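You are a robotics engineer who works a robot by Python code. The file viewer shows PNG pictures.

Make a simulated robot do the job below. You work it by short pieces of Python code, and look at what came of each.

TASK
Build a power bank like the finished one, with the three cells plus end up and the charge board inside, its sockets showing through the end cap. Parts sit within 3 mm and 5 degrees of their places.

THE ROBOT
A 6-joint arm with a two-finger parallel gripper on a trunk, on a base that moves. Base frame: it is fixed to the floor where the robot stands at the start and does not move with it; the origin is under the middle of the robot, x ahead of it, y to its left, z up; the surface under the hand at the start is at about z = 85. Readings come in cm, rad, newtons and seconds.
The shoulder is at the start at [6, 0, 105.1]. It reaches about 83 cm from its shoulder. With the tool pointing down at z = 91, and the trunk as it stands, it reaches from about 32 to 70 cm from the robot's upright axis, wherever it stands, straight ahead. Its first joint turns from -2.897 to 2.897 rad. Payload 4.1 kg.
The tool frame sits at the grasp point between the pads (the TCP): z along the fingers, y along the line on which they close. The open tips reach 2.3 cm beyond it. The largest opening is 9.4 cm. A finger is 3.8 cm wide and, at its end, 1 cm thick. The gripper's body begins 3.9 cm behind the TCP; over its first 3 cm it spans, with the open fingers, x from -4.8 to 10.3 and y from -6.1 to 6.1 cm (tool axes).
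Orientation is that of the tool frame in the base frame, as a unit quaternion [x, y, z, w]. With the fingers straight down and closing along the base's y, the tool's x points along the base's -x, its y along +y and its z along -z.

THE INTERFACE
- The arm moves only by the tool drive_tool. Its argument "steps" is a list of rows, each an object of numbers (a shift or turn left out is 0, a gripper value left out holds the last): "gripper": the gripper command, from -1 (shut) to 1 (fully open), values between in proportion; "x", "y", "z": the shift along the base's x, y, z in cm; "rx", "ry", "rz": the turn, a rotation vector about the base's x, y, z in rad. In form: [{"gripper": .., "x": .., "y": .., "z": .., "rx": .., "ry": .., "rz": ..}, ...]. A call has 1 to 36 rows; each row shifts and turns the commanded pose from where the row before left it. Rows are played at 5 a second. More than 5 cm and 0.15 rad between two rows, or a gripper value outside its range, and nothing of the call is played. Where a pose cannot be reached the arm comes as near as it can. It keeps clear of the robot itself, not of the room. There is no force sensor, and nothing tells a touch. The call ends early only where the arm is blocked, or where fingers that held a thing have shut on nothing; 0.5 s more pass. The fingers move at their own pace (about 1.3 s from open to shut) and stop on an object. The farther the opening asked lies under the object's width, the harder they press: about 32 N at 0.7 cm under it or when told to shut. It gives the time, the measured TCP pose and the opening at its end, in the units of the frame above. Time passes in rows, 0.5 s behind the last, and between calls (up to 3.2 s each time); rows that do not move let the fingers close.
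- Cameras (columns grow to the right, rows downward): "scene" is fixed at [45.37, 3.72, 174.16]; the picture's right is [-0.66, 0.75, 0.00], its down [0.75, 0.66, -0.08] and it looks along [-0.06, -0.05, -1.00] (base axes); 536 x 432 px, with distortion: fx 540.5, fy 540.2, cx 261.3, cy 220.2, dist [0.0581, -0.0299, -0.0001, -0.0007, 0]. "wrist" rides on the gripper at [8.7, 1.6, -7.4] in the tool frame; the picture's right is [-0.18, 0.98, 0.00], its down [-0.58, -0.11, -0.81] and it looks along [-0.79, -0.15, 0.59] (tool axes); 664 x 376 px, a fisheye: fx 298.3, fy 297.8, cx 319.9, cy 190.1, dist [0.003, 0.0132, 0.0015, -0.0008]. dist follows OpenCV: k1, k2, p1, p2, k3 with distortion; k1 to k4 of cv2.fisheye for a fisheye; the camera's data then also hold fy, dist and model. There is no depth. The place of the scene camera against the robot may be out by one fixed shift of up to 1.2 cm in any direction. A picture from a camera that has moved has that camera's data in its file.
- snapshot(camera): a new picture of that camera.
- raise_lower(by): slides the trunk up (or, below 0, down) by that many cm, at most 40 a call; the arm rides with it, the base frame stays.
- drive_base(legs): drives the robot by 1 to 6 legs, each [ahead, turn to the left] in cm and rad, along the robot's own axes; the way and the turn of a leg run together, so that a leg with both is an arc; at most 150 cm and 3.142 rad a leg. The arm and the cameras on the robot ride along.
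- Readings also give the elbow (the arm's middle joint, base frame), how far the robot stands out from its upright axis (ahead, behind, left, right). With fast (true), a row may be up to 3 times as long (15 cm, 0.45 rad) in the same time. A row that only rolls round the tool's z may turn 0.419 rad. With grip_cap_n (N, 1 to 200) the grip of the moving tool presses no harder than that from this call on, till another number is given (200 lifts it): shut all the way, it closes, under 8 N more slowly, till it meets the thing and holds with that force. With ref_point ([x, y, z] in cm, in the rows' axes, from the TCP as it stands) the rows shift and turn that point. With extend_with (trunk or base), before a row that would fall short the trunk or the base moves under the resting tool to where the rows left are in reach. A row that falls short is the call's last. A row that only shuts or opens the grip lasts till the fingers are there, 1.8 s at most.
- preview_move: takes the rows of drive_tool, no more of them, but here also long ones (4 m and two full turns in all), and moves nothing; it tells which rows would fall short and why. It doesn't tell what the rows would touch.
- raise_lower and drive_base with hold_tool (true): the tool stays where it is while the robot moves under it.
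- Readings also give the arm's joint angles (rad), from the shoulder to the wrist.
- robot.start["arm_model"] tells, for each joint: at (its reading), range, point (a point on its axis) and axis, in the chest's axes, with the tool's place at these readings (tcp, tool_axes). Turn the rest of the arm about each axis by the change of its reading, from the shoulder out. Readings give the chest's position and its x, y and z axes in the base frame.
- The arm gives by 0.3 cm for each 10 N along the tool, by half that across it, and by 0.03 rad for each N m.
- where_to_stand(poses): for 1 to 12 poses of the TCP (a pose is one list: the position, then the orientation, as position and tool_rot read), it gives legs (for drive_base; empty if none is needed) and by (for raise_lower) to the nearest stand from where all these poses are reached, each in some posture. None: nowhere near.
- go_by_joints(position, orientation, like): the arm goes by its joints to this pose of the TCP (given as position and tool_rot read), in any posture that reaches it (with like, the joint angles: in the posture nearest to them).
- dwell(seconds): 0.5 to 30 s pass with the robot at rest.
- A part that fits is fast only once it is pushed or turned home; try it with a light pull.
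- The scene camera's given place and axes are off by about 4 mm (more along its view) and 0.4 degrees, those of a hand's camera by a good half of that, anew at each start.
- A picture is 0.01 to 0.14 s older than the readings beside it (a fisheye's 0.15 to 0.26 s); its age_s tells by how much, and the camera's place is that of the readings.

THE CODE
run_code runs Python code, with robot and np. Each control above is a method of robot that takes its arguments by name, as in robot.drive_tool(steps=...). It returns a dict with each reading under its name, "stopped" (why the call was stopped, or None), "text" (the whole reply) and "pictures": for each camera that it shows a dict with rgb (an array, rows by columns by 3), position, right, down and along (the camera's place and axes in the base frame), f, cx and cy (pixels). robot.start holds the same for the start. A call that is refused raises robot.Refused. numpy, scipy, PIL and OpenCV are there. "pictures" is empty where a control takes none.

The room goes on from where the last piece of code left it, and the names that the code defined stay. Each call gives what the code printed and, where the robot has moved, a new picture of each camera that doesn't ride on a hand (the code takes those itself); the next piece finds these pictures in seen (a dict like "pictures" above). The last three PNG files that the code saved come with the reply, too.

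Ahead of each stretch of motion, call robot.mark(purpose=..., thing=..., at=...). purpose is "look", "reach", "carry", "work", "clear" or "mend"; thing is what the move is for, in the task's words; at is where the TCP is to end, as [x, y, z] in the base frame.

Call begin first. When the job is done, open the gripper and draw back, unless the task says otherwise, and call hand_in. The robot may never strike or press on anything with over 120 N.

Request:
begin()

```text
The code runs in /workdir/runs/start0.
t: 0.0
position: [41.17, -12.39, 118.05]
tool_rot: [0.0, 1.0, 0.0, 0.0]
gripper_width: 9.39
joint angles: [0.339, -0.007, 0.0, 1.7, 0.0, 1.449, -0.339]
elbow: [9.15, -0.9, 136.24]
trunk travel left (down, up): [-48.1, 10.9]
robot x, y, heading: [-0.38, -0.04, -0.001]
stands out: [46.0, 25.5, 26.8, 26.8]
chest position: [0.01, 0.05, 105.02]
chest axes: [[1.0, 0.0, 0.0], [0.0, 1.0, 0.0], [0.0, 0.0, 1.0]]
at 0 s; pictures: scene
```

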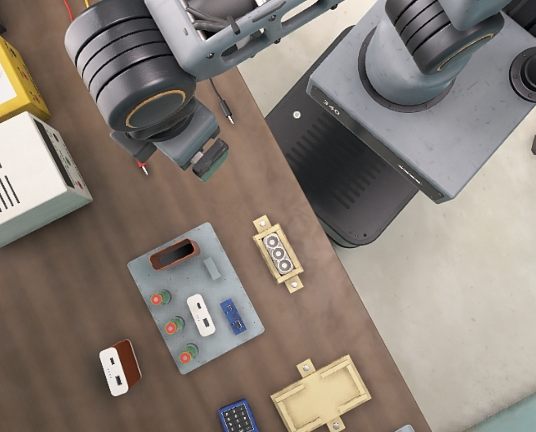

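```python
import cv2, numpy as np
from PIL import Image
print(robot.start.keys())
for k,v in robot.start.items():
    if k not in('pictures',): print(k,v)
p=robot.start['pictures']
print({k:{a:b for a,b in v.items() if a!='rgb'} for k,v in p.items()})
sc=p['scene']
im=sc['rgb']
Image.fromarray(im[190:432,80:400]).resize((1280,968),Image.BICUBIC).save('a.png')
w=robot.snapshot(camera='wrist')
print(w['text'])
wp=w['pictures']['wrist']
print({a:b for a,b in wp.items() if a!='rgb'})
Image.fromarray(wp['rgb']).resize((1328,752),Image.BICUBIC).save('b.png')
```

```text
dict_keys(['stopped', 'text', 't', 'position', 'tool_rot', 'gripper_width', 'joint angles', 'elbow', 'trunk travel left (down, up)', 'robot x, y, heading', 'stands out', 'chest position', 'chest axes', 'pictures', 'arm_model'])
stopped None
text t: 0.0
position: [41.17, -12.39, 118.05]
tool_rot: [0.0, 1.0, 0.0, 0.0]
gripper_width: 9.39
joint angles: [0.339, -0.007, 0.0, 1.7, 0.0, 1.449, -0.339]
elbow: [9.15, -0.9, 136.24]
trunk travel left (down, up): [-48.1, 10.9]
robot x, y, heading: [-0.38, -0.04, -0.001]
stands out: [46.0, 25.5, 26.8, 26.8]
chest position: [0.01, 0.05, 105.02]
chest axes: [[1.0, 0.0, 0.0], [0.0, 1.0, 0.0], [0.0, 0.0, 1.0]]
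t 0.0
position [41.17, -12.39, 118.05]
tool_rot [0.0, 1.0, 0.0, 0.0]
gripper_width 9.39
joint angles [0.339, -0.007, 0.0, 1.7, 0.0, 1.449, -0.339]
elbow [9.15, -0.9, 136.24]
trunk travel left (down, up) [-48.1, 10.9]
robot x, y, heading [-0.38, -0.04, -0.001]
stands out [46.0, 25.5, 26.8, 26.8]
chest position [0.01, 0.05, 105.02]
chest axes [[1.0, 0.0, 0.0], [0.0, 1.0, 0.0], [0.0, 0.0, 1.0]]
arm_model {'at': [0.33842, -0.00646, 0.0, 1.69978, 0.0, 1.44827, -0.33842], 'range': [[-2.86234, 2.86234], [-1.46608, 2.05949], [0.0, 0.0], [0.03491, 2.56563], [-2.86234, 2.86234], [-2.00713, 2.00713], [-3.00197, 3.00197]], 'point': [[6.0, 0.0, -16.08], [6.0, 0.0, 0.01], [5.94, 0.02, 9.37], [9.23, -1.14, 31.25], [19.74, -4.84, 33.52], [41.18, -12.39, 30.72], [41.18, -12.39, 23.72]], 'axis': [[0.0, 0.0, -1.0], [0.332, 0.9433, 0.0], [0.0, 0.0, 0.0], [0.332, 0.9433, 0.0], [0.9362, -0.3295, -0.1223], [0.332, 0.9433, 0.0], [0.0, 0.0, -1.0]], 'slides': [False, False, False, False, False, False, False], 'tcp': [41.18, -12.39, 13.02], 'tool_axes': [[-1.0, 0.0, 0.0], [0.0, 1.0, 0.0], [0.0, 0.0, -1.0]]}
{'scene': {'position': array([ 45.37,   3.72, 174.16]), 'right': array([-0.661 ,  0.7504,  0.    ]), 'down': array([ 0.7482,  0.6591, -0.0766]), 'along': array([-0.0575, -0.0507, -0.9971]), 'f': 540.5, 'cx': 261.3, 'cy': 220.2, 'fy': 540.2, 'dist': array([ 0.0581, -0.0299, -0.0001, -0.0007,  0.    ]), 'model': 'radial', 'age_s': 0.072}, 'wrist': {'position': array([ 32.52, -10.72, 125.47]), 'right': array([1.835e-01, 9.830e-01, 3.000e-04]), 'down': array([ 0.5815, -0.1088,  0.8062]), 'along': array([ 0.7925, -0.1477, -0.5916]), 'f': 298.3, 'cx': 319.9, 'cy': 190.1, 'fy': 297.8, 'dist': array([ 0.003 ,  0.0132,  0.0015, -0.0008]), 'model': 'fisheye', 'age_s': 0.245}}
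taken
{'position': array([ 32.52, -10.72, 125.47]), 'right': array([1.835e-01, 9.830e-01, 3.000e-04]), 'down': array([ 0.5815, -0.1088,  0.8062]), 'along': array([ 0.7925, -0.1477, -0.5916]), 'f': 298.3, 'cx': 319.9, 'cy': 190.1, 'fy': 297.8, 'dist': array([ 0.003 ,  0.0132,  0.0015, -0.0008]), 'model': 'fisheye', 'age_s': 0.245}
at 0 s; pictures: a.png, b.png
```

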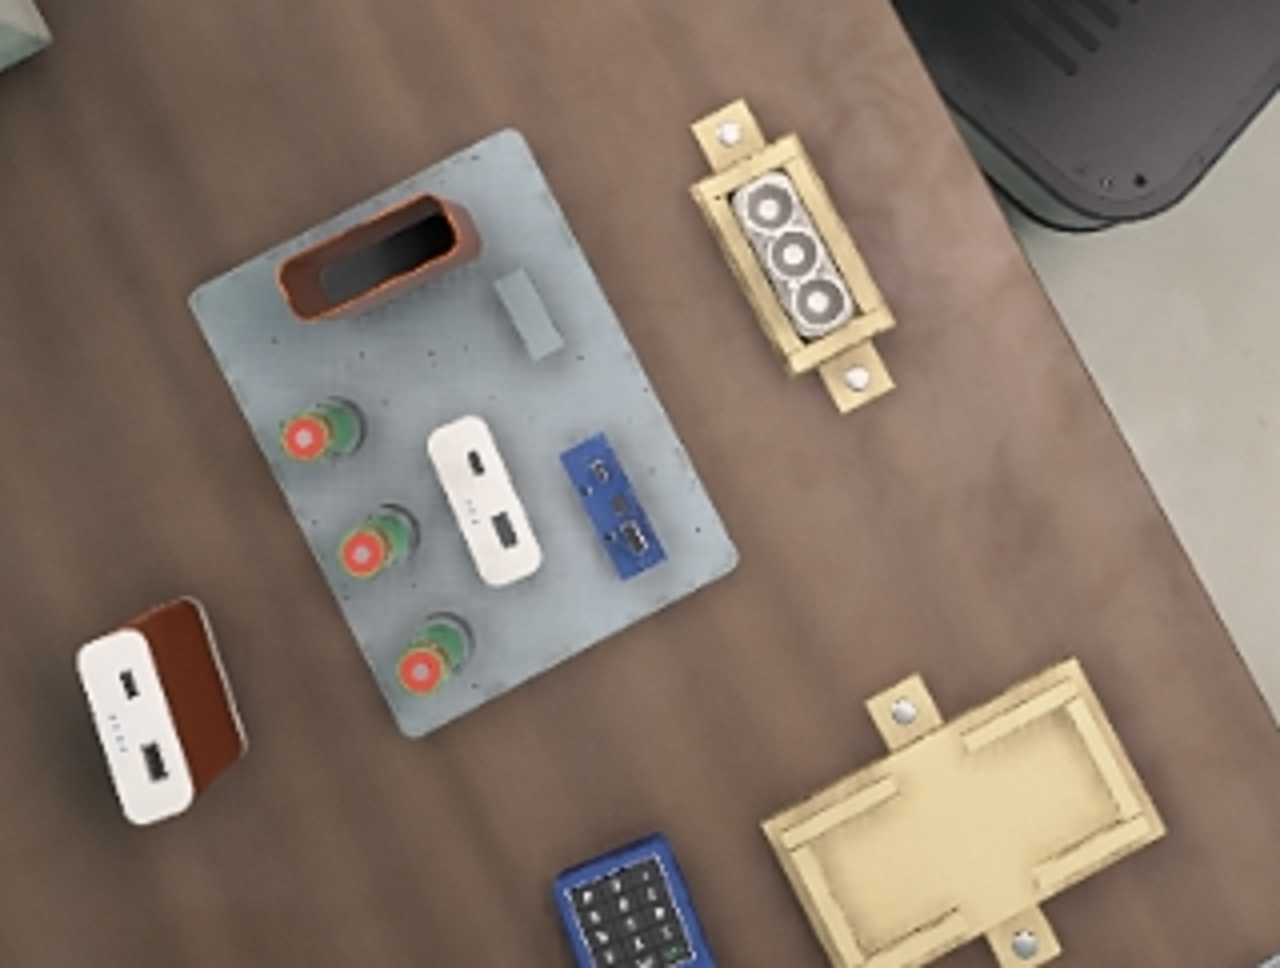

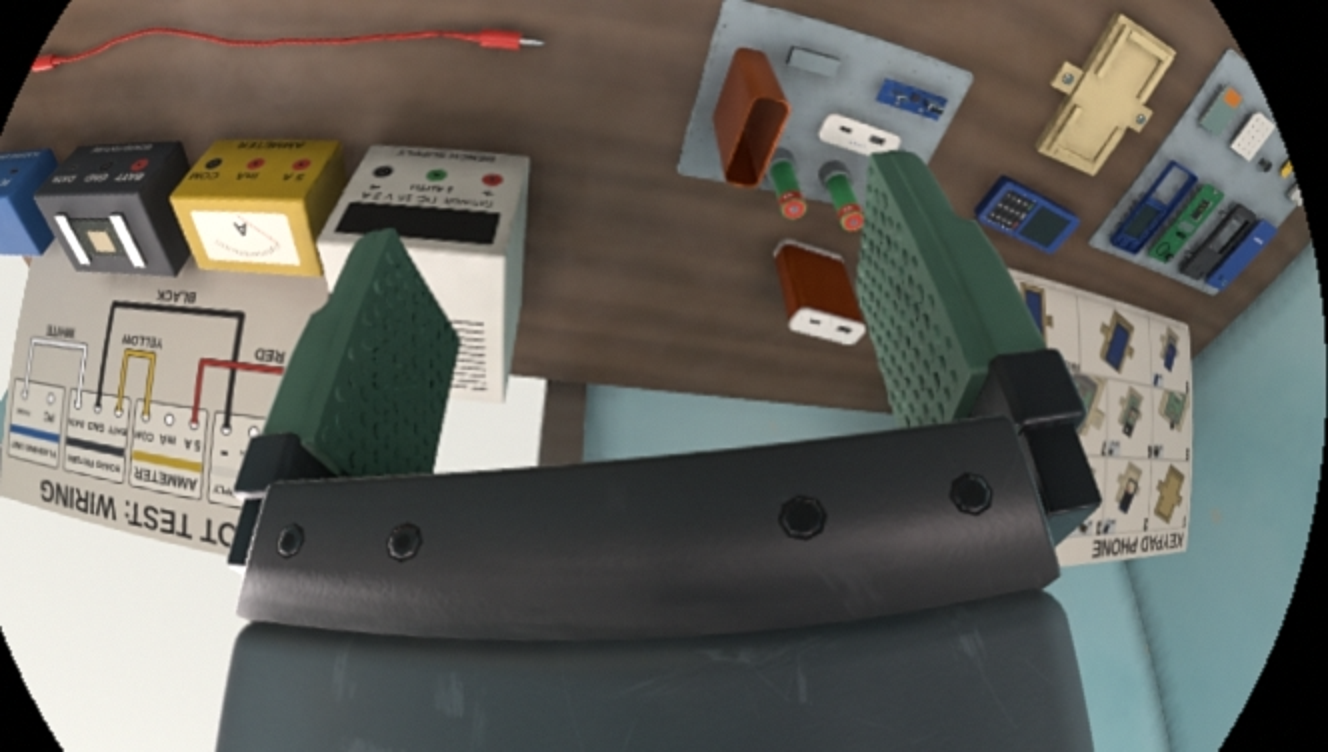

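```python
from scipy.spatial.transform import Rotation as Rot
from scipy.optimize import least_squares
from PIL import ImageDraw
def Kof(c): return np.array([[c['f'],0,c['cx']],[0,c['fy'],c['cy']],[0,0,1.]])
def Rof(c):
    M=np.array([c['right'],c['down'],c['along']],float).T
    u,s,vt=np.linalg.svd(M); return u@vt
def ray(c,uv):
    uv=np.array(uv,float).reshape(-1,1,2)
    if c['model']=='fisheye':
        x=(uv[:,0,0]-c['cx'])/c['f']; y=(uv[:,0,1]-c['cy'])/c['fy']
        td=np.hypot(x,y); th=td.copy(); k=c['dist']
        for i in range(30): th=td/(1+k[0]*th**2+k[1]*th**4+k[2]*th**6+k[3]*th**8)
        d=np.stack([np.sin(th)*x/np.maximum(td,1e-9),np.sin(th)*y/np.maximum(td,1e-9),np.cos(th)],1)
    else:
        n=cv2.undistortPoints(uv,Kof(c),np.array(c['dist'],float)).reshape(-1,2)
        d=np.c_[n,np.ones(len(n))]; d/=np.linalg.norm(d,axis=1)[:,None]
    return d@Rof(c).T
def proj(c,P):
    P=np.array(P,float).reshape(-1,3)
    q=(P-c['position'])@Rof(c)
    if c['model']=='fisheye':
        r=np.hypot(q[:,0],q[:,1]); th=np.arctan2(r,q[:,2]); k=c['dist']
        td=th*(1+k[0]*th**2+k[1]*th**4+k[2]*th**6+k[3]*th**8)
        return np.c_[c['cx']+c['f']*td*q[:,0]/np.maximum(r,1e-9),c['cy']+c['fy']*td*q[:,1]/np.maximum(r,1e-9)]
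    return cv2.projectPoints(q,np.zeros(3),np.zeros(3),Kof(c),np.array(c['dist'],float))[0].reshape(-1,2)
def onz(c,uv,z):
    d=ray(c,uv); t=(z-c['position'][2])/d[:,2]
    return c['position']+d*t[:,None]
def tri(obs):
    A=np.zeros((3,3)); b=np.zeros(3)
    for c,uv in obs:
        d=ray(c,uv)[0]; M=np.eye(3)-np.outer(d,d); A+=M; b+=M@c['position']
    P=np.linalg.solve(A,b)
    return P,[np.round(proj(c,P)[0]-uv,1) for c,uv in obs]
def crop(c,box,s,name,pts=None,lines=None,grid=10,rot=False):
    x0,y0,x1,y1=box
    rgb=c['rgb'] if isinstance(c,dict) else c
    im=Image.fromarray(np.clip(rgb,0,255).astype(np.uint8)).crop(box).resize(((x1-x0)*s,(y1-y0)*s),Image.BICUBIC)
    d=ImageDraw.Draw(im)
    T=lambda p:((p[0]-x0+.5)*s-.5,(p[1]-y0+.5)*s-.5)
    if grid:
        for x in range((x0//grid+1)*grid,x1,grid):
            X=T((x,0))[0]; d.line([X,0,X,8],fill=(255,255,0)); d.text((X-8,9),str(x),fill=(255,255,0))
        for y in range((y0//grid+1)*grid,y1,grid):
            Y=T((0,y))[1]; d.line([0,Y,8,Y],fill=(255,255,0)); d.text((10,Y-5),str(y),fill=(255,255,0))
    if pts is not None:
        for p in pts:
            X,Y=T(p); d.ellipse([X-2,Y-2,X+2,Y+2],fill=(0,255,255))
    if lines is not None:
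        cols=[(0,255,255),(255,0,255),(0,255,0),(255,255,0),(255,0,0)]
        for i,L in enumerate(lines):
            d.line([T(p) for p in L],fill=cols[i%5],width=1)
    if rot: im=im.rotate(180)
    im.save(name)
def snap(cam,n=6):
    ims=[robot.snapshot(camera=cam)['pictures'][cam] for i in range(n)]
    c=dict(ims[-1]); c['rgb']=np.mean([i['rgb'].astype(float) for i in ims],0); return c
S0=snap('scene',12); W0=snap('wrist',12)
crop(S0,(240,205,320,300),11,'a.png')
crop(S0,(135,225,260,375),7,'b.png')
crop(W0,(330,0,500,180),6,'c.png')
```

```text
at 0 s; pictures: a.png, b.png, c.png
```

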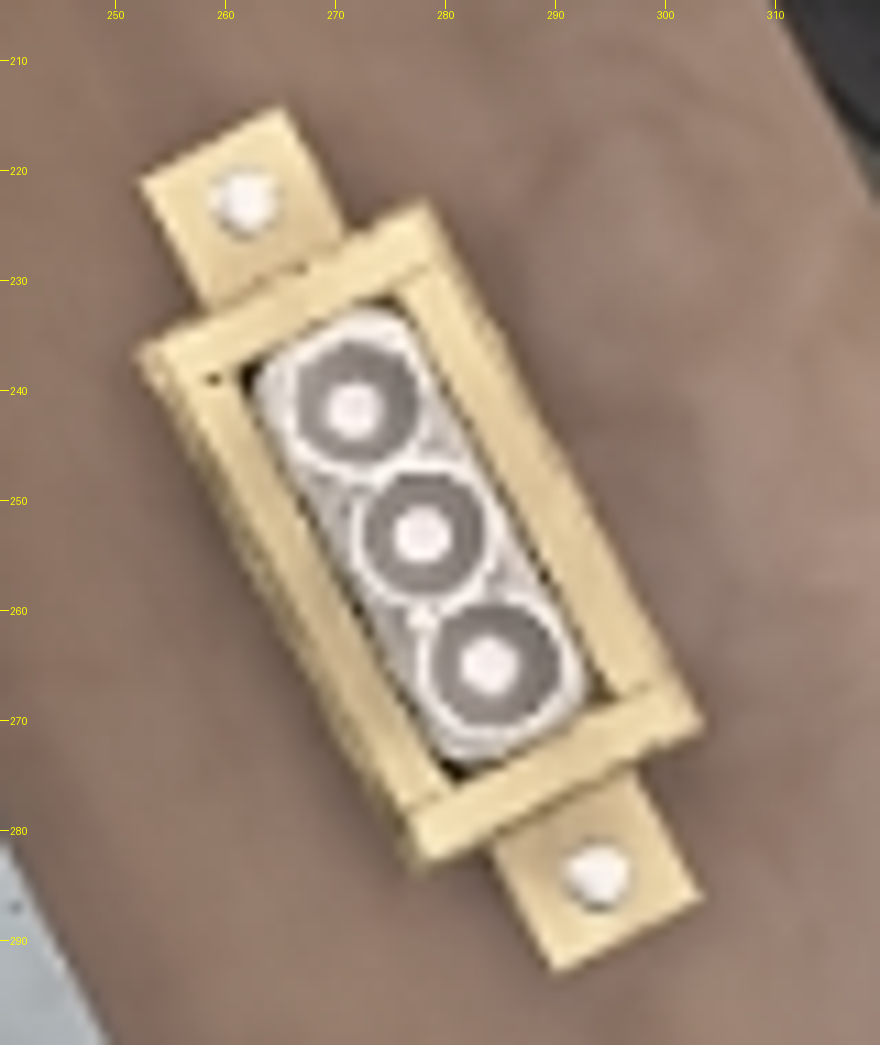

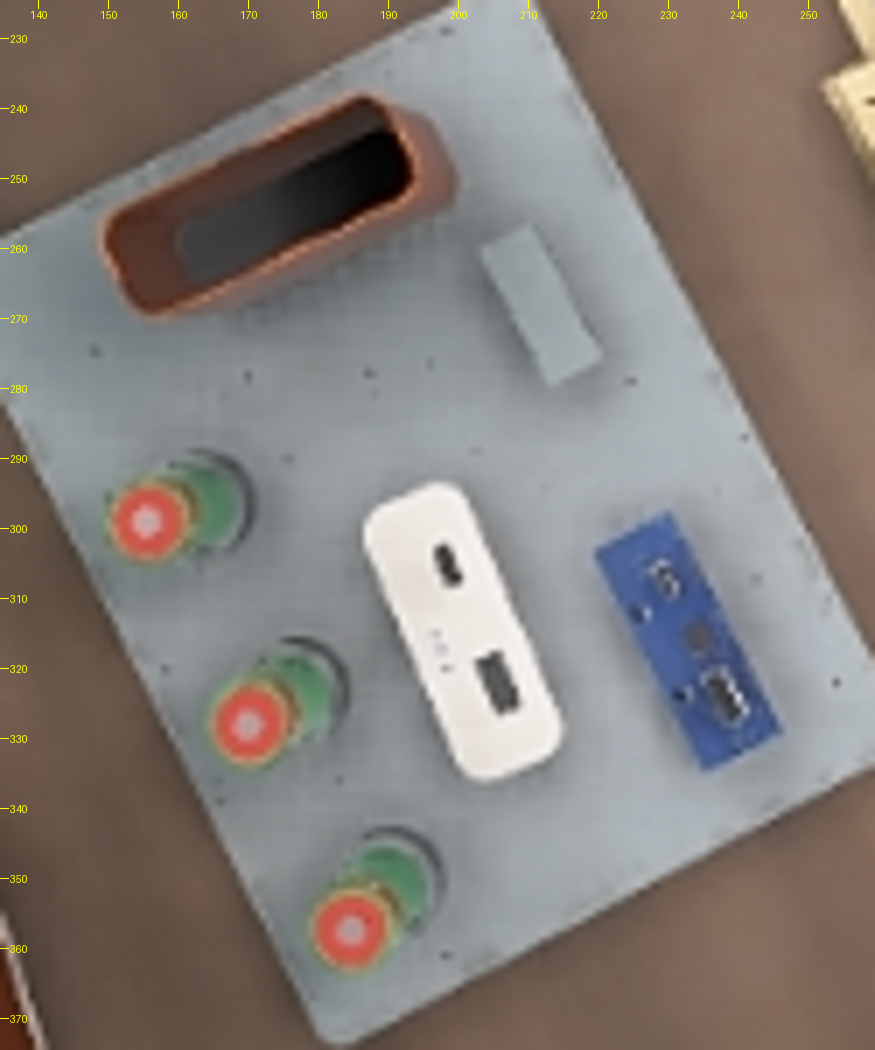

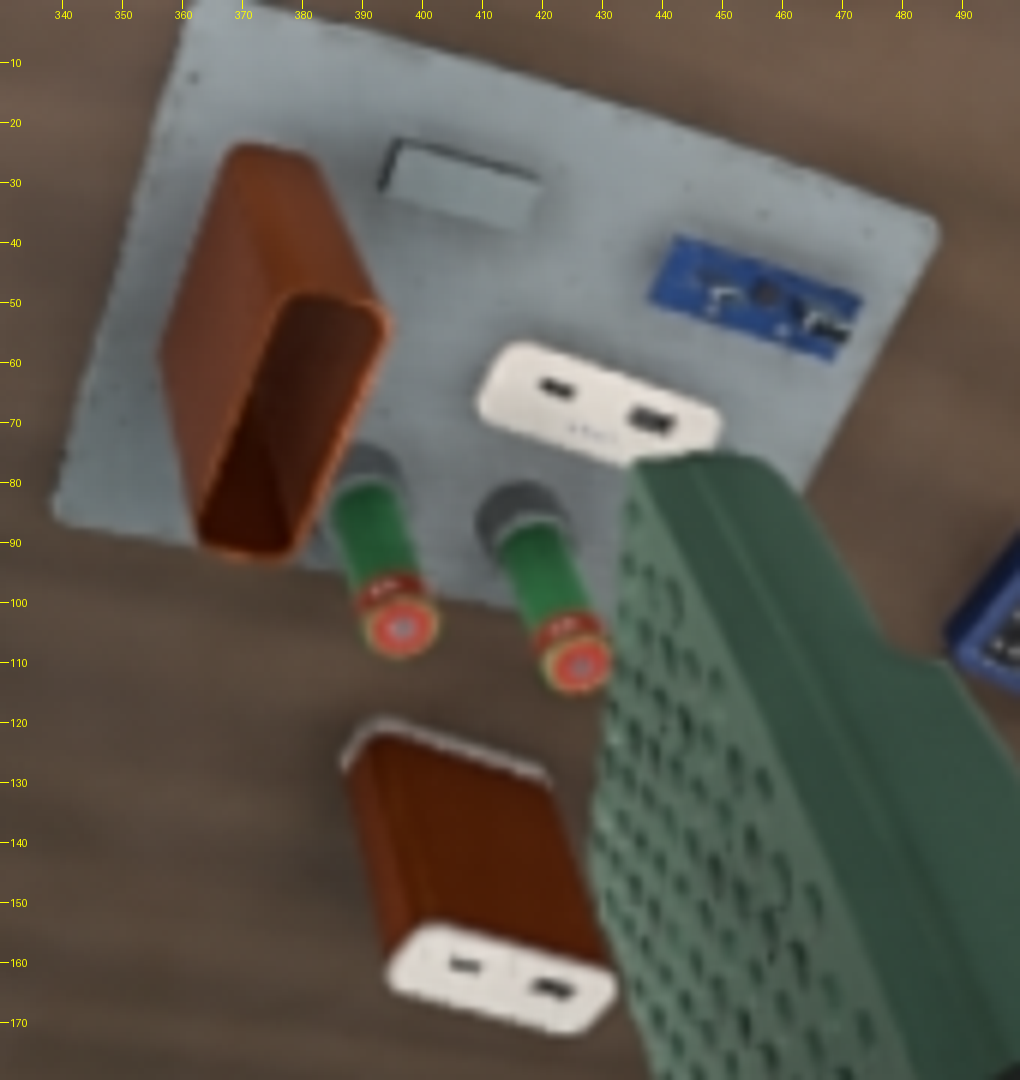

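```python
np.set_printoptions(precision=2,suppress=True)
sb=lambda X,Y:(135+(X+.5)/7-.5,225+(Y+.5)/7-.5)
wc=lambda X,Y:(330+(X+.5)/6-.5,(Y+.5)/6-.5)
sa=lambda X,Y:(240+(X+.5)/11-.5,205+(Y+.5)/11-.5)
s4=lambda X,Y:(80+(X+.5)/4-.5,190+(Y+.5)/4-.5)
F={'cell1':(sb(147,521),wc(402,628)),'cell2':(sb(248,724),wc(580,665)),
'capC':(sb(447,565),wc(557,388)),'capA':(sb(497,682),wc(652,421)),
'b1':(sb(668,511),wc(677,233)),'b2':(sb(594,551),wc(647,299)),'b3':(sb(784,733),wc(864,296)),'b4':(sb(706,773),wc(834,363)),
'ind':(sb(698,638),wc(765,292)),
'blk1':(sb(528,223),wc(402,146)),'blk2':(sb(481,249),wc(386,190)),'blk3':(sb(603,357),wc(542,184)),
'finC':(s4(128,685),wc(464,965)),'finA':(s4(153,762),wc(552,989)),
'speck':(sb(447,31),wc(194,77)),
'shellc':(sb(258,205),wc(292,428)),
}
for k,(a,b) in F.items(): print(k,*tri([(S0,a),(W0,b)]))
for z in (85,86,87):
    print(z,onz(S0,[sa(355,408),sa(423,536),sa(490,664),sa(246,200),sa(598,873)],z))
print(onz(S0,[sb(351,930)],92))
crop(S0,(85,325,155,405),12,'a.png')
crop(S0,(205,285,260,345),16,'b.png')
crop(W0,(490,0,664,300),4,'c.png',rot=True)
```

```text
cell1 [60.22 -4.54 90.76] [array([0.7, 0.2]), array([-0.6,  0.4])]
cell2 [61.97  0.07 90.78] [array([1. , 0.2]), array([-0.8,  0.5])]
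capC [57.4   0.83 84.75] [array([1. , 0.1]), array([-0.8,  0.6])]
capA [58.61  3.51 84.82] [array([1.1, 0.1]), array([-0.8,  0.6])]
b1 [53.02  3.89 84.73] [array([ 1.2, -0. ]), array([-1. ,  0.8])]
b2 [54.88  3.19 84.74] [array([1.1, 0. ]), array([-0.8,  0.7])]
b3 [55.05  9.32 84.74] [array([ 1.2, -0.1]), array([-0.9,  0.8])]
b4 [56.9   8.54 85.06] [array([ 1.2, -0. ]), array([-0.9,  0.7])]
ind [54.73  6.36 84.94] [array([ 1.2, -0. ]), array([-0.9,  0.8])]
blk1 [50.21 -3.07 84.57] [array([1.1, 0.1]), array([-0.9,  0.8])]
blk2 [51.41 -3.5  84.46] [array([1.1, 0.1]), array([-0.9,  0.7])]
blk3 [51.38  0.34 84.83] [array([1., 0.]), array([-0.8,  0.7])]
finC [70.71 -3.09 92.83] [array([0.7, 0.2]), array([-0.6,  0.3])]
finA [72.07 -0.49 92.94] [array([1. , 0.3]), array([-0.7,  0.4])]
speck [48.17 -7.71 83.66] [array([0.7, 0.1]), array([-0.6,  0.5])]
shellc [53.39 -7.13 92.  ] [array([1.1, 0.3]), array([-1.1,  0.7])]
85 [[41.74  2.84 85.  ]
 [42.51  4.86 85.  ]
 [43.29  6.87 85.  ]
 [40.48 -0.46 85.  ]
 [44.56 10.12 85.  ]]
86 [[41.79  2.85 86.  ]
 [42.54  4.85 86.  ]
 [43.31  6.84 86.  ]
 [40.53 -0.41 86.  ]
 [44.57 10.05 86.  ]]
87 [[41.83  2.86 87.  ]
 [42.58  4.84 87.  ]
 [43.33  6.8  87.  ]
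 [40.59 -0.36 87.  ]
 [44.57  9.98 87.  ]]
[[63.54  4.54 92.  ]]
at 0 s; pictures: a.png, b.png, c.png
```

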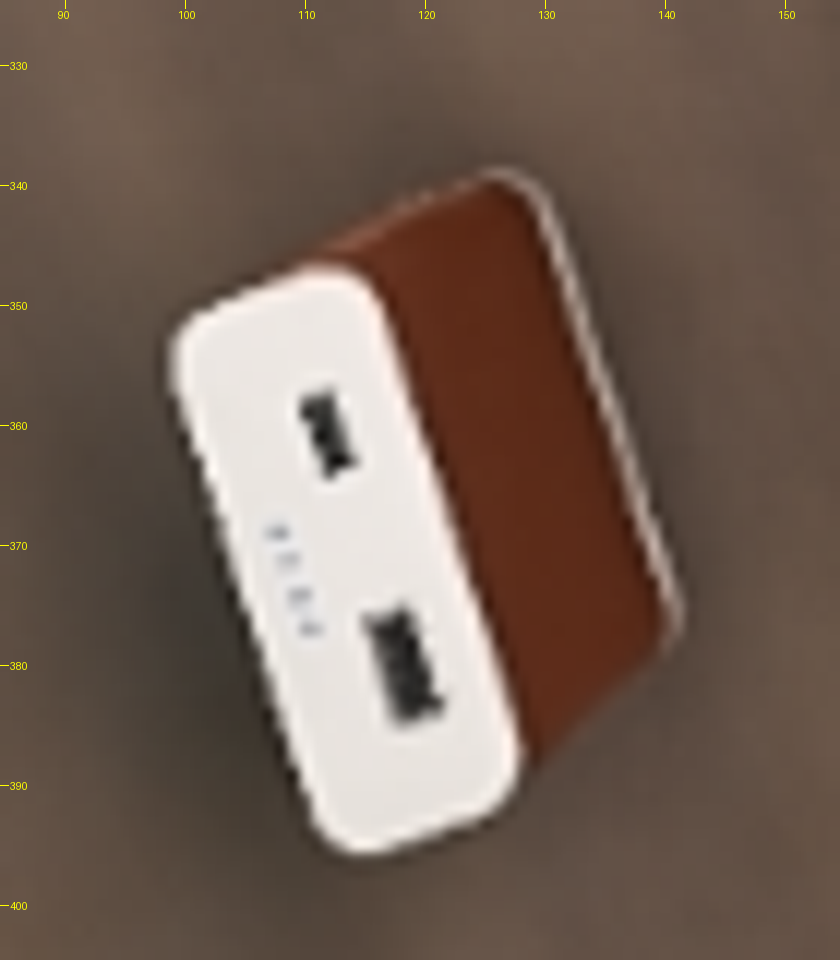

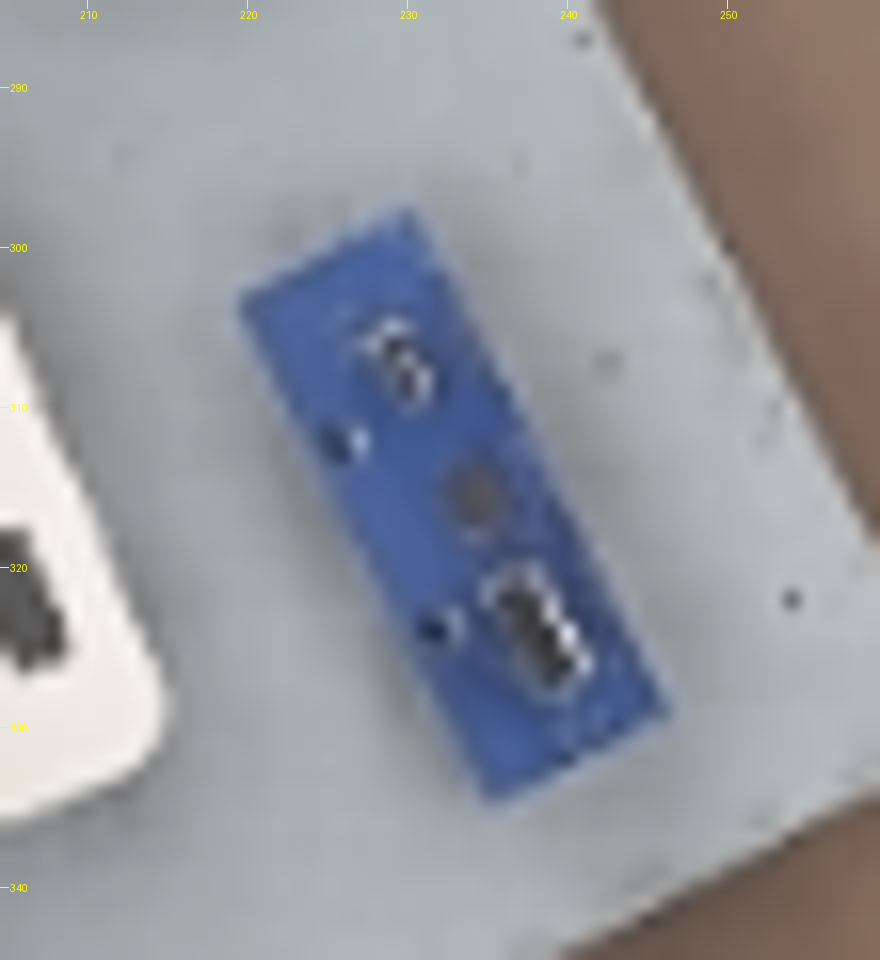

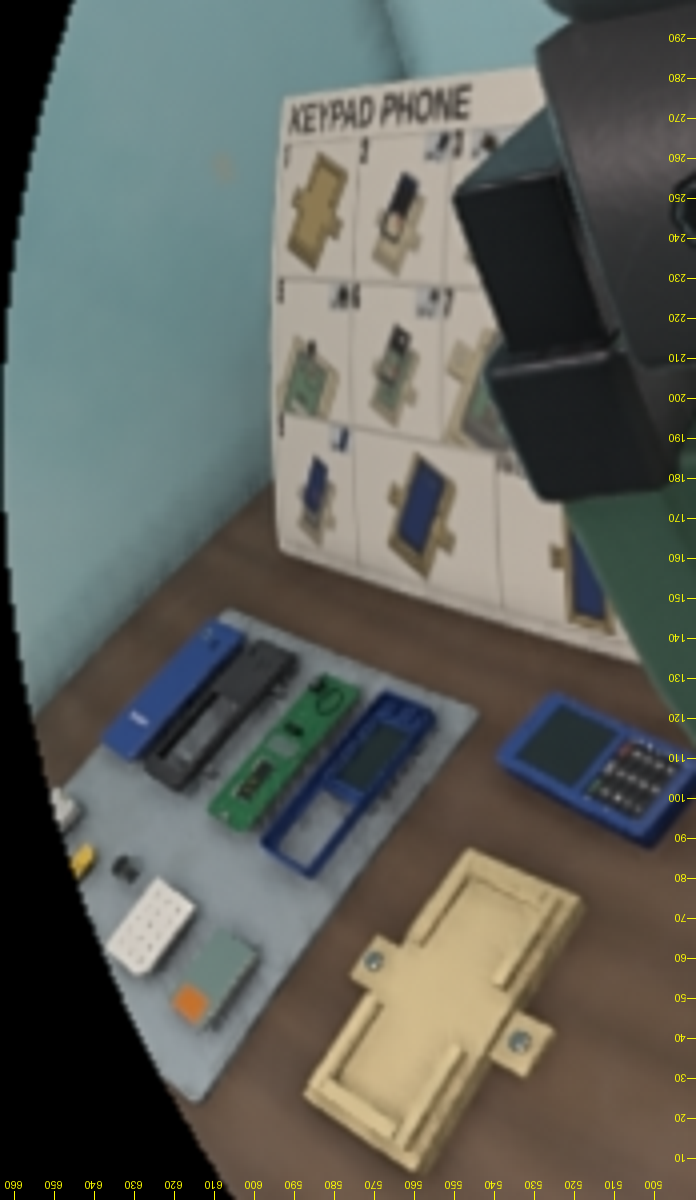

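```python
R0=Rot.from_quat([0,1,0,0])
def Ryaw(deg): return Rot.from_euler('z',deg,degrees=True)*R0
state={'p':np.array(robot.start['position'],float),'R':Rot.from_quat(robot.start['tool_rot']),'g':1.0}
cmd={'p':state['p'].copy(),'R':state['R']}
def gcmd(w): return float(np.clip(w/9.4*2-1,-1,1))
def upd(r):
    state['p']=np.array(r['position'],float); state['R']=Rot.from_quat(r['tool_rot']); state['w']=r['gripper_width']; state['r']=r
    e=(state['R']*R0.inv()).as_euler('zyx',degrees=True)
    print('t',r['t'],'pos',state['p'],'ypr',e,'w',r['gripper_width'],'stopped',r['stopped'],'| cmd',cmd['p'],'err',state['p']-cmd['p'],np.degrees((state['R']*cmd['R'].inv()).as_rotvec()))
def rows_from(P,Rs,G=None):
    rows=[]
    for i in range(1,len(P)):
        d=P[i]-P[i-1]; rv=(Rs[i]*Rs[i-1].inv()).as_rotvec()
        row=dict(x=float(d[0]),y=float(d[1]),z=float(d[2]),rx=float(rv[0]),ry=float(rv[1]),rz=float(rv[2]))
        if G is not None: row['gripper']=float(G[i])
        rows.append(row)
    return rows
def plan(p1,R1=None,w=None,via=(),v=3.0,wr=0.12,turn=(0,1),gspan=(0,1),blend=3.0,p0=None,Rs0=None):
    p0=cmd['p'] if p0 is None else p0; Rs0=cmd['R'] if Rs0 is None else Rs0
    R1=Rs0 if R1 is None else R1
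    W=[np.array(p0,float)]+[np.array(x,float) for x in via]+[np.array(p1,float)]
    pts=[W[0]]
    for i in range(1,len(W)-1):
        a,b,c=W[i-1],W[i],W[i+1]
        la,lc=np.linalg.norm(a-b),np.linalg.norm(c-b)
        A=b+(a-b)/la*min(blend,la/2); C=b+(c-b)/lc*min(blend,lc/2)
        for t in np.linspace(0,1,12): pts.append((1-t)**2*A+2*t*(1-t)*b+t*t*C)
    pts.append(W[-1]); pts=np.array(pts)
    s=np.r_[0,np.cumsum(np.linalg.norm(np.diff(pts,axis=0),axis=1))]; L=s[-1]
    rv=(R1*Rs0.inv()).as_rotvec(); ang=np.linalg.norm(rv)
    n=int(max(1,np.ceil(max(L/v,ang/wr/(turn[1]-turn[0])))))
    if n>=3: wts=np.r_[0.35,0.75,np.ones(n-2),0.7,0.3]
    else: wts=np.ones(n)
    f=np.r_[0,np.cumsum(wts)]/wts.sum()
    P=np.array([[np.interp(x*L,s,pts[:,k]) for k in range(3)] for x in f])
    ft=np.clip((f-turn[0])/(turn[1]-turn[0]),0,1)
    Rs=[Rot.from_rotvec(rv*x)*Rs0 for x in ft]
    G=None
    if w is not None:
        fg=np.clip((f-gspan[0])/(gspan[1]-gspan[0]),0,1); G=state['g']+(gcmd(w)-state['g'])*fg
    return rows_from(P,Rs,G),R1
def go(p1,R1=None,w=None,kw={},**k):
    rows,R1=plan(p1,R1,w,**k)
    r=robot.drive_tool(steps=rows,**kw)
    cmd['p']=np.array(p1,float); cmd['R']=R1
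    if w is not None: state['g']=gcmd(w)
    upd(r); return r
V={}
def look(name,n=6):
    robot.snapshot(camera='wrist')
    c=snap('wrist',n); c['tp']=state['p'].copy(); c['tR']=state['R']; c['w']=state.get('w',9.4); c['cp']=cmd['p'].copy(); c['cR']=cmd['R']; V[name]=c; return c
W0['tp']=state['p'].copy(); W0['tR']=state['R']; W0['w']=9.39; W0['cp']=cmd['p'].copy(); W0['cR']=cmd['R']; V['W0']=W0
rows,_=plan([60,-4.4,100],Ryaw(69),4.5)
print(robot.preview_move(steps=rows+[dict(z=-8),dict(x=3.5,y=9)])['text'])
robot.mark(purpose='reach',thing='first cell',at=[60,-4.4,92])
r=go([52.5,-7.6,107.2],Ryaw(45),6.5)
print(r['text'],r['pictures'].keys())
c=look('W1'); crop(c,(0,0,664,376),2,'a.png',grid=50)
```

```text
every row is in reach
t 2.2 pos [ 52.47  -7.64 107.36] ypr [44.92 -0.04 -0.11] w 6.61 stopped None | cmd [ 52.5  -7.6 107.2] err [-0.03 -0.04  0.16] [-0.11 -0.04 -0.08]
t: 2.2
position: [52.47, -7.64, 107.36]
tool_rot: [-0.382, 0.924, -0.001, 0.0]
gripper_width: 6.61
joint angles: [0.162, 0.354, 0.0, 1.562, -0.002, 1.227, -0.948]
elbow: [19.82, -2.28, 133.15]
joints allow a turn about the tool's z of: [3.84, -1.92]
trunk travel left (down, up): [-48.1, 10.9]
robot x, y, heading: [-0.38, -0.04, -0.001]
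stands out: [57.8, 25.5, 26.8, 26.8]
chest position: [0.02, 0.06, 105.02]
chest axes: [[1.0, 0.0, -0.0001], [0.0, 1.0, -0.0001], [0.0001, 0.0001, 1.0]] dict_keys([])
at 2 s; pictures: scene, a.png
```

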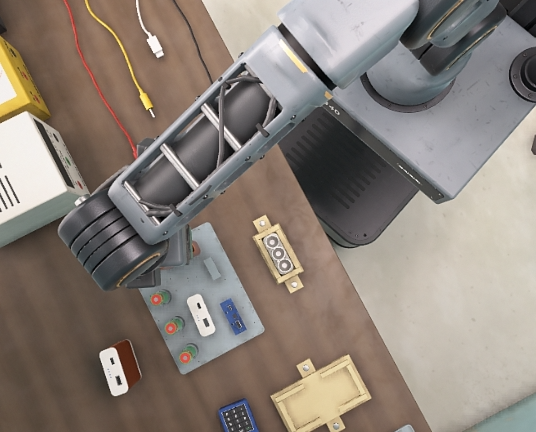

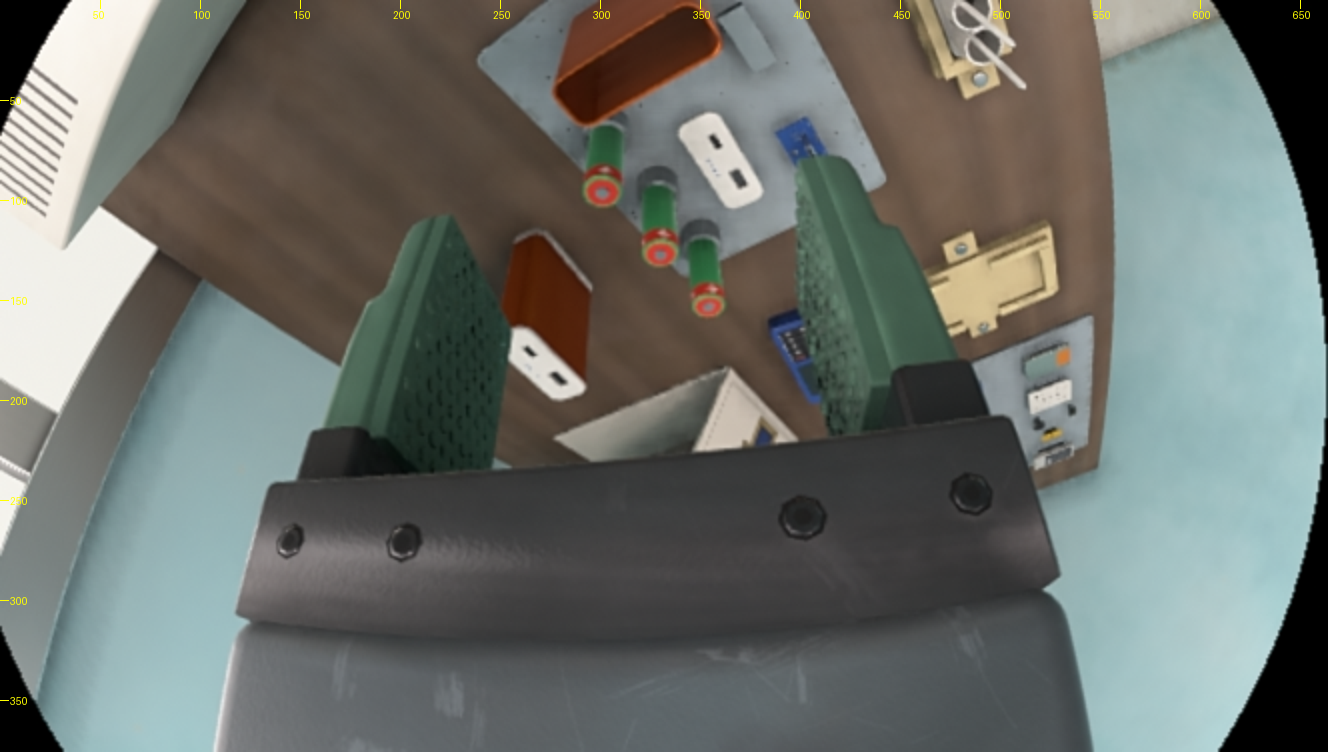

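```python
crop(V['W1'],(445,0,530,60),14,'a.png')
crop(V['W1'],(270,0,430,170),7,'b.png')
print(seen['scene']['position'],V['W1']['position'],V['W1']['right'],V['W1']['along'])
```

```text
[ 45.37   3.72 174.16] [ 45.26 -12.57 114.75] [-0.56  0.83  0.  ] [ 0.66  0.45 -0.59]
at 2 s; pictures: a.png, b.png
```

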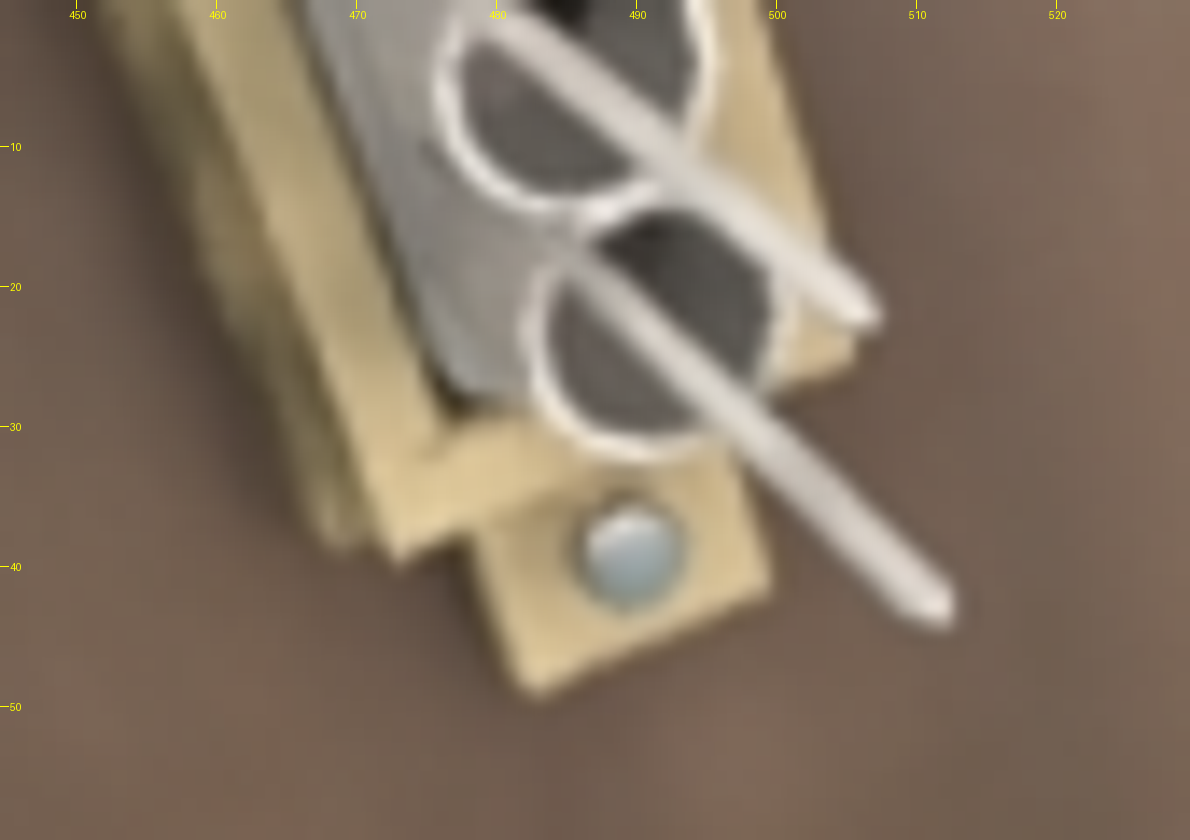

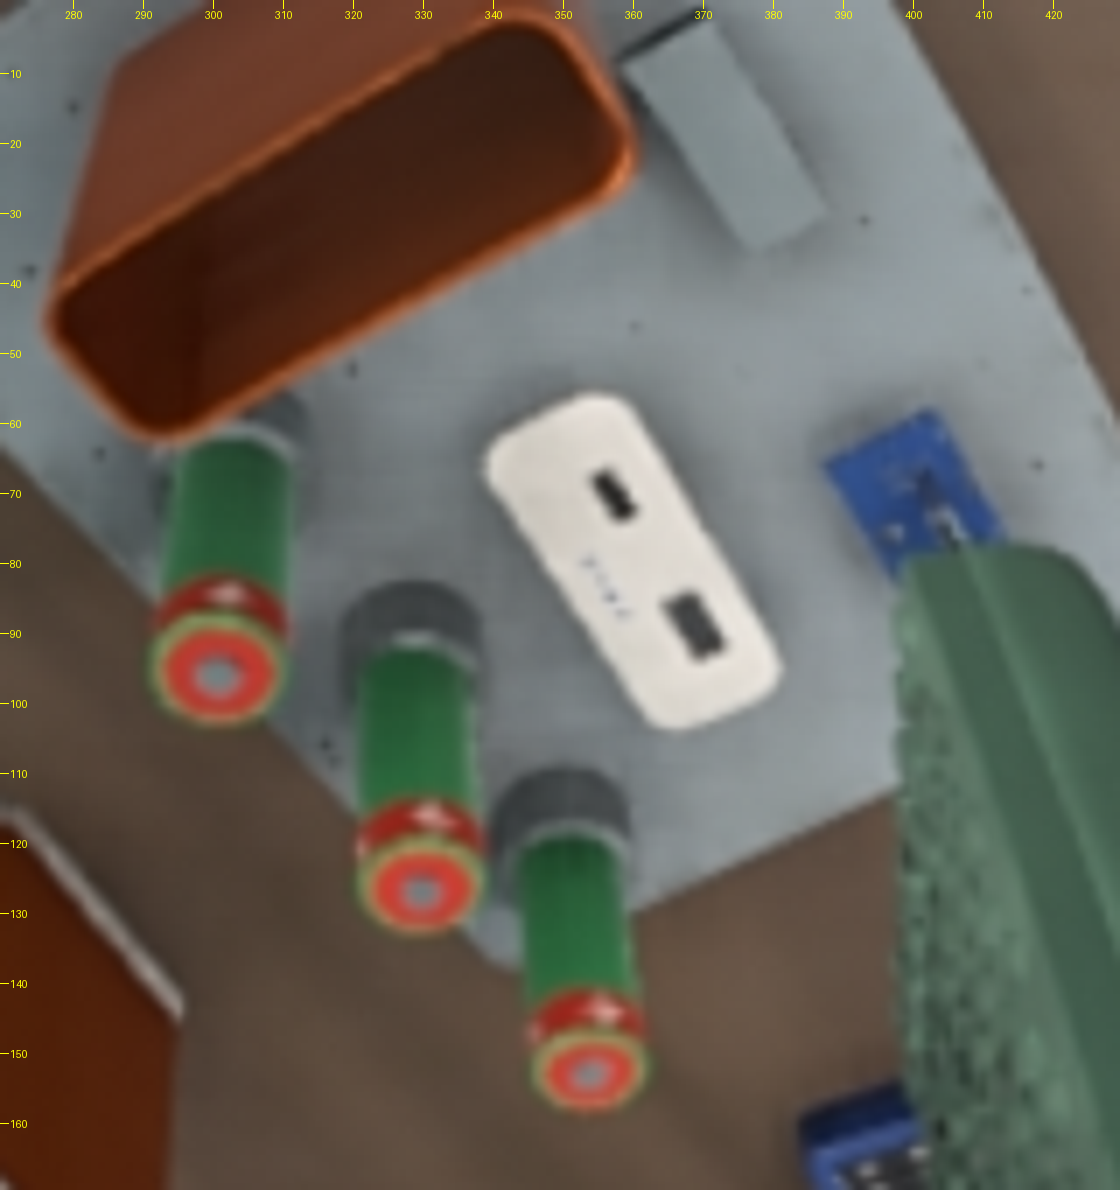

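```python
def cv(box,s): return lambda X,Y:(box[0]+(X+.5)/s-.5,box[1]+(Y+.5)/s-.5)
w1=cv((270,0),7); w1a=cv((445,0),14)
V['S0']=S0
OBS={
'cell1':{'S0':sb(147,521),'W0':wc(402,628),'W1':w1(217,676)},
'cell2':{'S0':sb(248,724),'W0':wc(580,665),'W1':w1(421,890)},
'cell3':{'S0':sb(351,930),'W1':w1(590,1074)},
'capC':{'S0':sb(447,565),'W0':wc(557,388),'W1':w1(613,495)},
'capA':{'S0':sb(497,682),'W0':wc(652,421),'W1':w1(694,626)},
'sp1':{'S0':sb(447,31),'W0':wc(194,77)},
'sp2':{'S0':sb(630,381),'W1':w1(864,220)},
'sp3':{'S0':sb(836,682),'W1':w1(1038,465),'W0':wc(873,249)},
'sp4':{'S0':sb(95,351),'W1':w1(30,271),'W0':wc(149,378)},
'sp5':{'S0':sb(288,459),'W1':w1(352,370)},
'sp6':{'S0':sb(745,437),'W1':w1(1027,290),'W0':wc(688,187)},
'screw2':{'S0':sa(598,874),'W1':w1a(631,553)},
'earA':{'S0':sa(557,975),'W1':w1a(531,704)},
'earB':{'S0':sa(706,897),'W1':w1a(775,594)},
}
del OBS['sp3']['W0'], OBS['sp4']['W0']
for k,o in OBS.items():
    if 'W0' in o and 'W1' in o: print(k,'W',*tri([(V[n],o[n]) for n in('W0','W1')]))
    if 'W1' in o: print(k,'S',*tri([(V[n],o[n]) for n in('S0','W1')]))
for n in('W0','W1'):
    c=V[n]; print(c['tR'].inv().apply(c['position']-c['tp']), np.round(c['tR'].inv().as_matrix()@Rof(c),4).tolist())
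```

```text
cell1 W [60.89 -4.25 89.95] [array([0.4, 0.4]), array([-0.1, -0.8])]
cell1 S [60.19 -4.6  91.17] [array([ 0., -0.]), array([-0.,  0.])]
cell2 W [62.28  0.35 90.42] [array([0.3, 0.5]), array([ 0. , -0.8])]
cell2 S [61.92 -0.   91.14] [array([ 0.4, -0.1]), array([-0.6,  0.2])]
cell3 S [63.65  4.62 91.14] [array([ 0.7, -0.2]), array([-0.9,  0.3])]
capC W [57.63  1.12 84.22] [array([0.1, 0.1]), array([-0. , -0.1])]
capC S [57.38  0.74 85.02] [array([ 0.5, -0.2]), array([-0.6,  0.3])]
capA W [58.75  3.8  84.48] [array([0.1, 0.2]), array([-0. , -0.3])]
capA S [58.57  3.42 85.15] [array([ 0.6, -0.2]), array([-0.8,  0.4])]
sp2 S [51.41  1.07 84.08] [array([ 0.6, -0.4]), array([-0.9,  0.6])]
sp3 S [54.    9.67 78.99] [array([ 0.2, -0.1]), array([-0.2,  0.1])]
sp4 S [59.31 -8.9  84.37] [array([-0.2, -0. ]), array([ 0.4, -0.1])]
sp5 S [58.16 -3.77 84.31] [array([ 0.1, -0. ]), array([-0.2,  0.1])]
sp6 W [50.3   3.05 86.76] [array([-3., -2.]), array([1.7, 4.5])]
sp6 S [50.61  3.98 84.05] [array([ 0.5, -0.4]), array([-0.8,  0.5])]
screw2 S [44.33 10.16 84.51] [array([ 0.9, -1.1]), array([-1.4,  1.3])]
earA S [45.87 10.7  84.45] [array([ 0.9, -1. ]), array([-1.4,  1.2])]
earB S [43.54 11.6  84.34] [array([ 0.8, -1. ]), array([-1.2,  1.2])]
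[ 8.65  1.67 -7.42] [[-0.1835, -0.5815, -0.7926], [0.983, -0.1088, -0.1477], [-0.0003, -0.8062, 0.5916]]
[ 8.59  1.59 -7.39] [[-0.1833, -0.5827, -0.7918], [0.9831, -0.1104, -0.1463], [-0.0021, -0.8052, 0.5931]]
at 2 s; pictures: none, as the robot has not moved
```

```python
robot.mark(purpose='reach',thing='first cell',at=[60.4,-4.4,91])
r=go([60.4,-4.4,96.5],Ryaw(69),4.5)
c=look('W2'); crop(c,(0,0,664,376),2,'a.png',grid=50)
print(c['tR'].inv().apply(c['position']-c['tp']), np.round(c['tR'].inv().as_matrix()@Rof(c),4).tolist())
print(r['text'])
crop(c,(230,0,430,180),6,'b.png')
```

```text
t 4.1 pos [60.55 -4.36 96.6 ] ypr [68.91  0.09 -0.06] w 4.6 stopped None | cmd [60.4 -4.4 96.5] err [0.15 0.04 0.1 ] [-0.06  0.09 -0.1 ]
[ 8.74  1.7  -7.32] [[-0.1844, -0.5798, -0.7937], [0.9829, -0.109, -0.1487], [-0.0003, -0.8075, 0.5899]]
t: 4.1
position: [60.55, -4.36, 96.6]
tool_rot: [-0.566, 0.825, 0.0, -0.001]
gripper_width: 4.6
joint angles: [0.08, 0.709, 0.0, 1.335, 0.0, 1.1, -1.283]
elbow: [29.13, -1.87, 126.07]
joints allow a turn about the tool's z of: [4.189, -1.571]
trunk travel left (down, up): [-48.1, 10.9]
robot x, y, heading: [-0.38, -0.04, -0.001]
stands out: [66.0, 25.5, 26.8, 26.8]
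chest position: [0.01, 0.06, 105.02]
chest axes: [[1.0, 0.0, 0.0], [0.0, 1.0, -0.0001], [0.0, 0.0001, 1.0]]
at 4 s; pictures: scene, a.png, b.png
```

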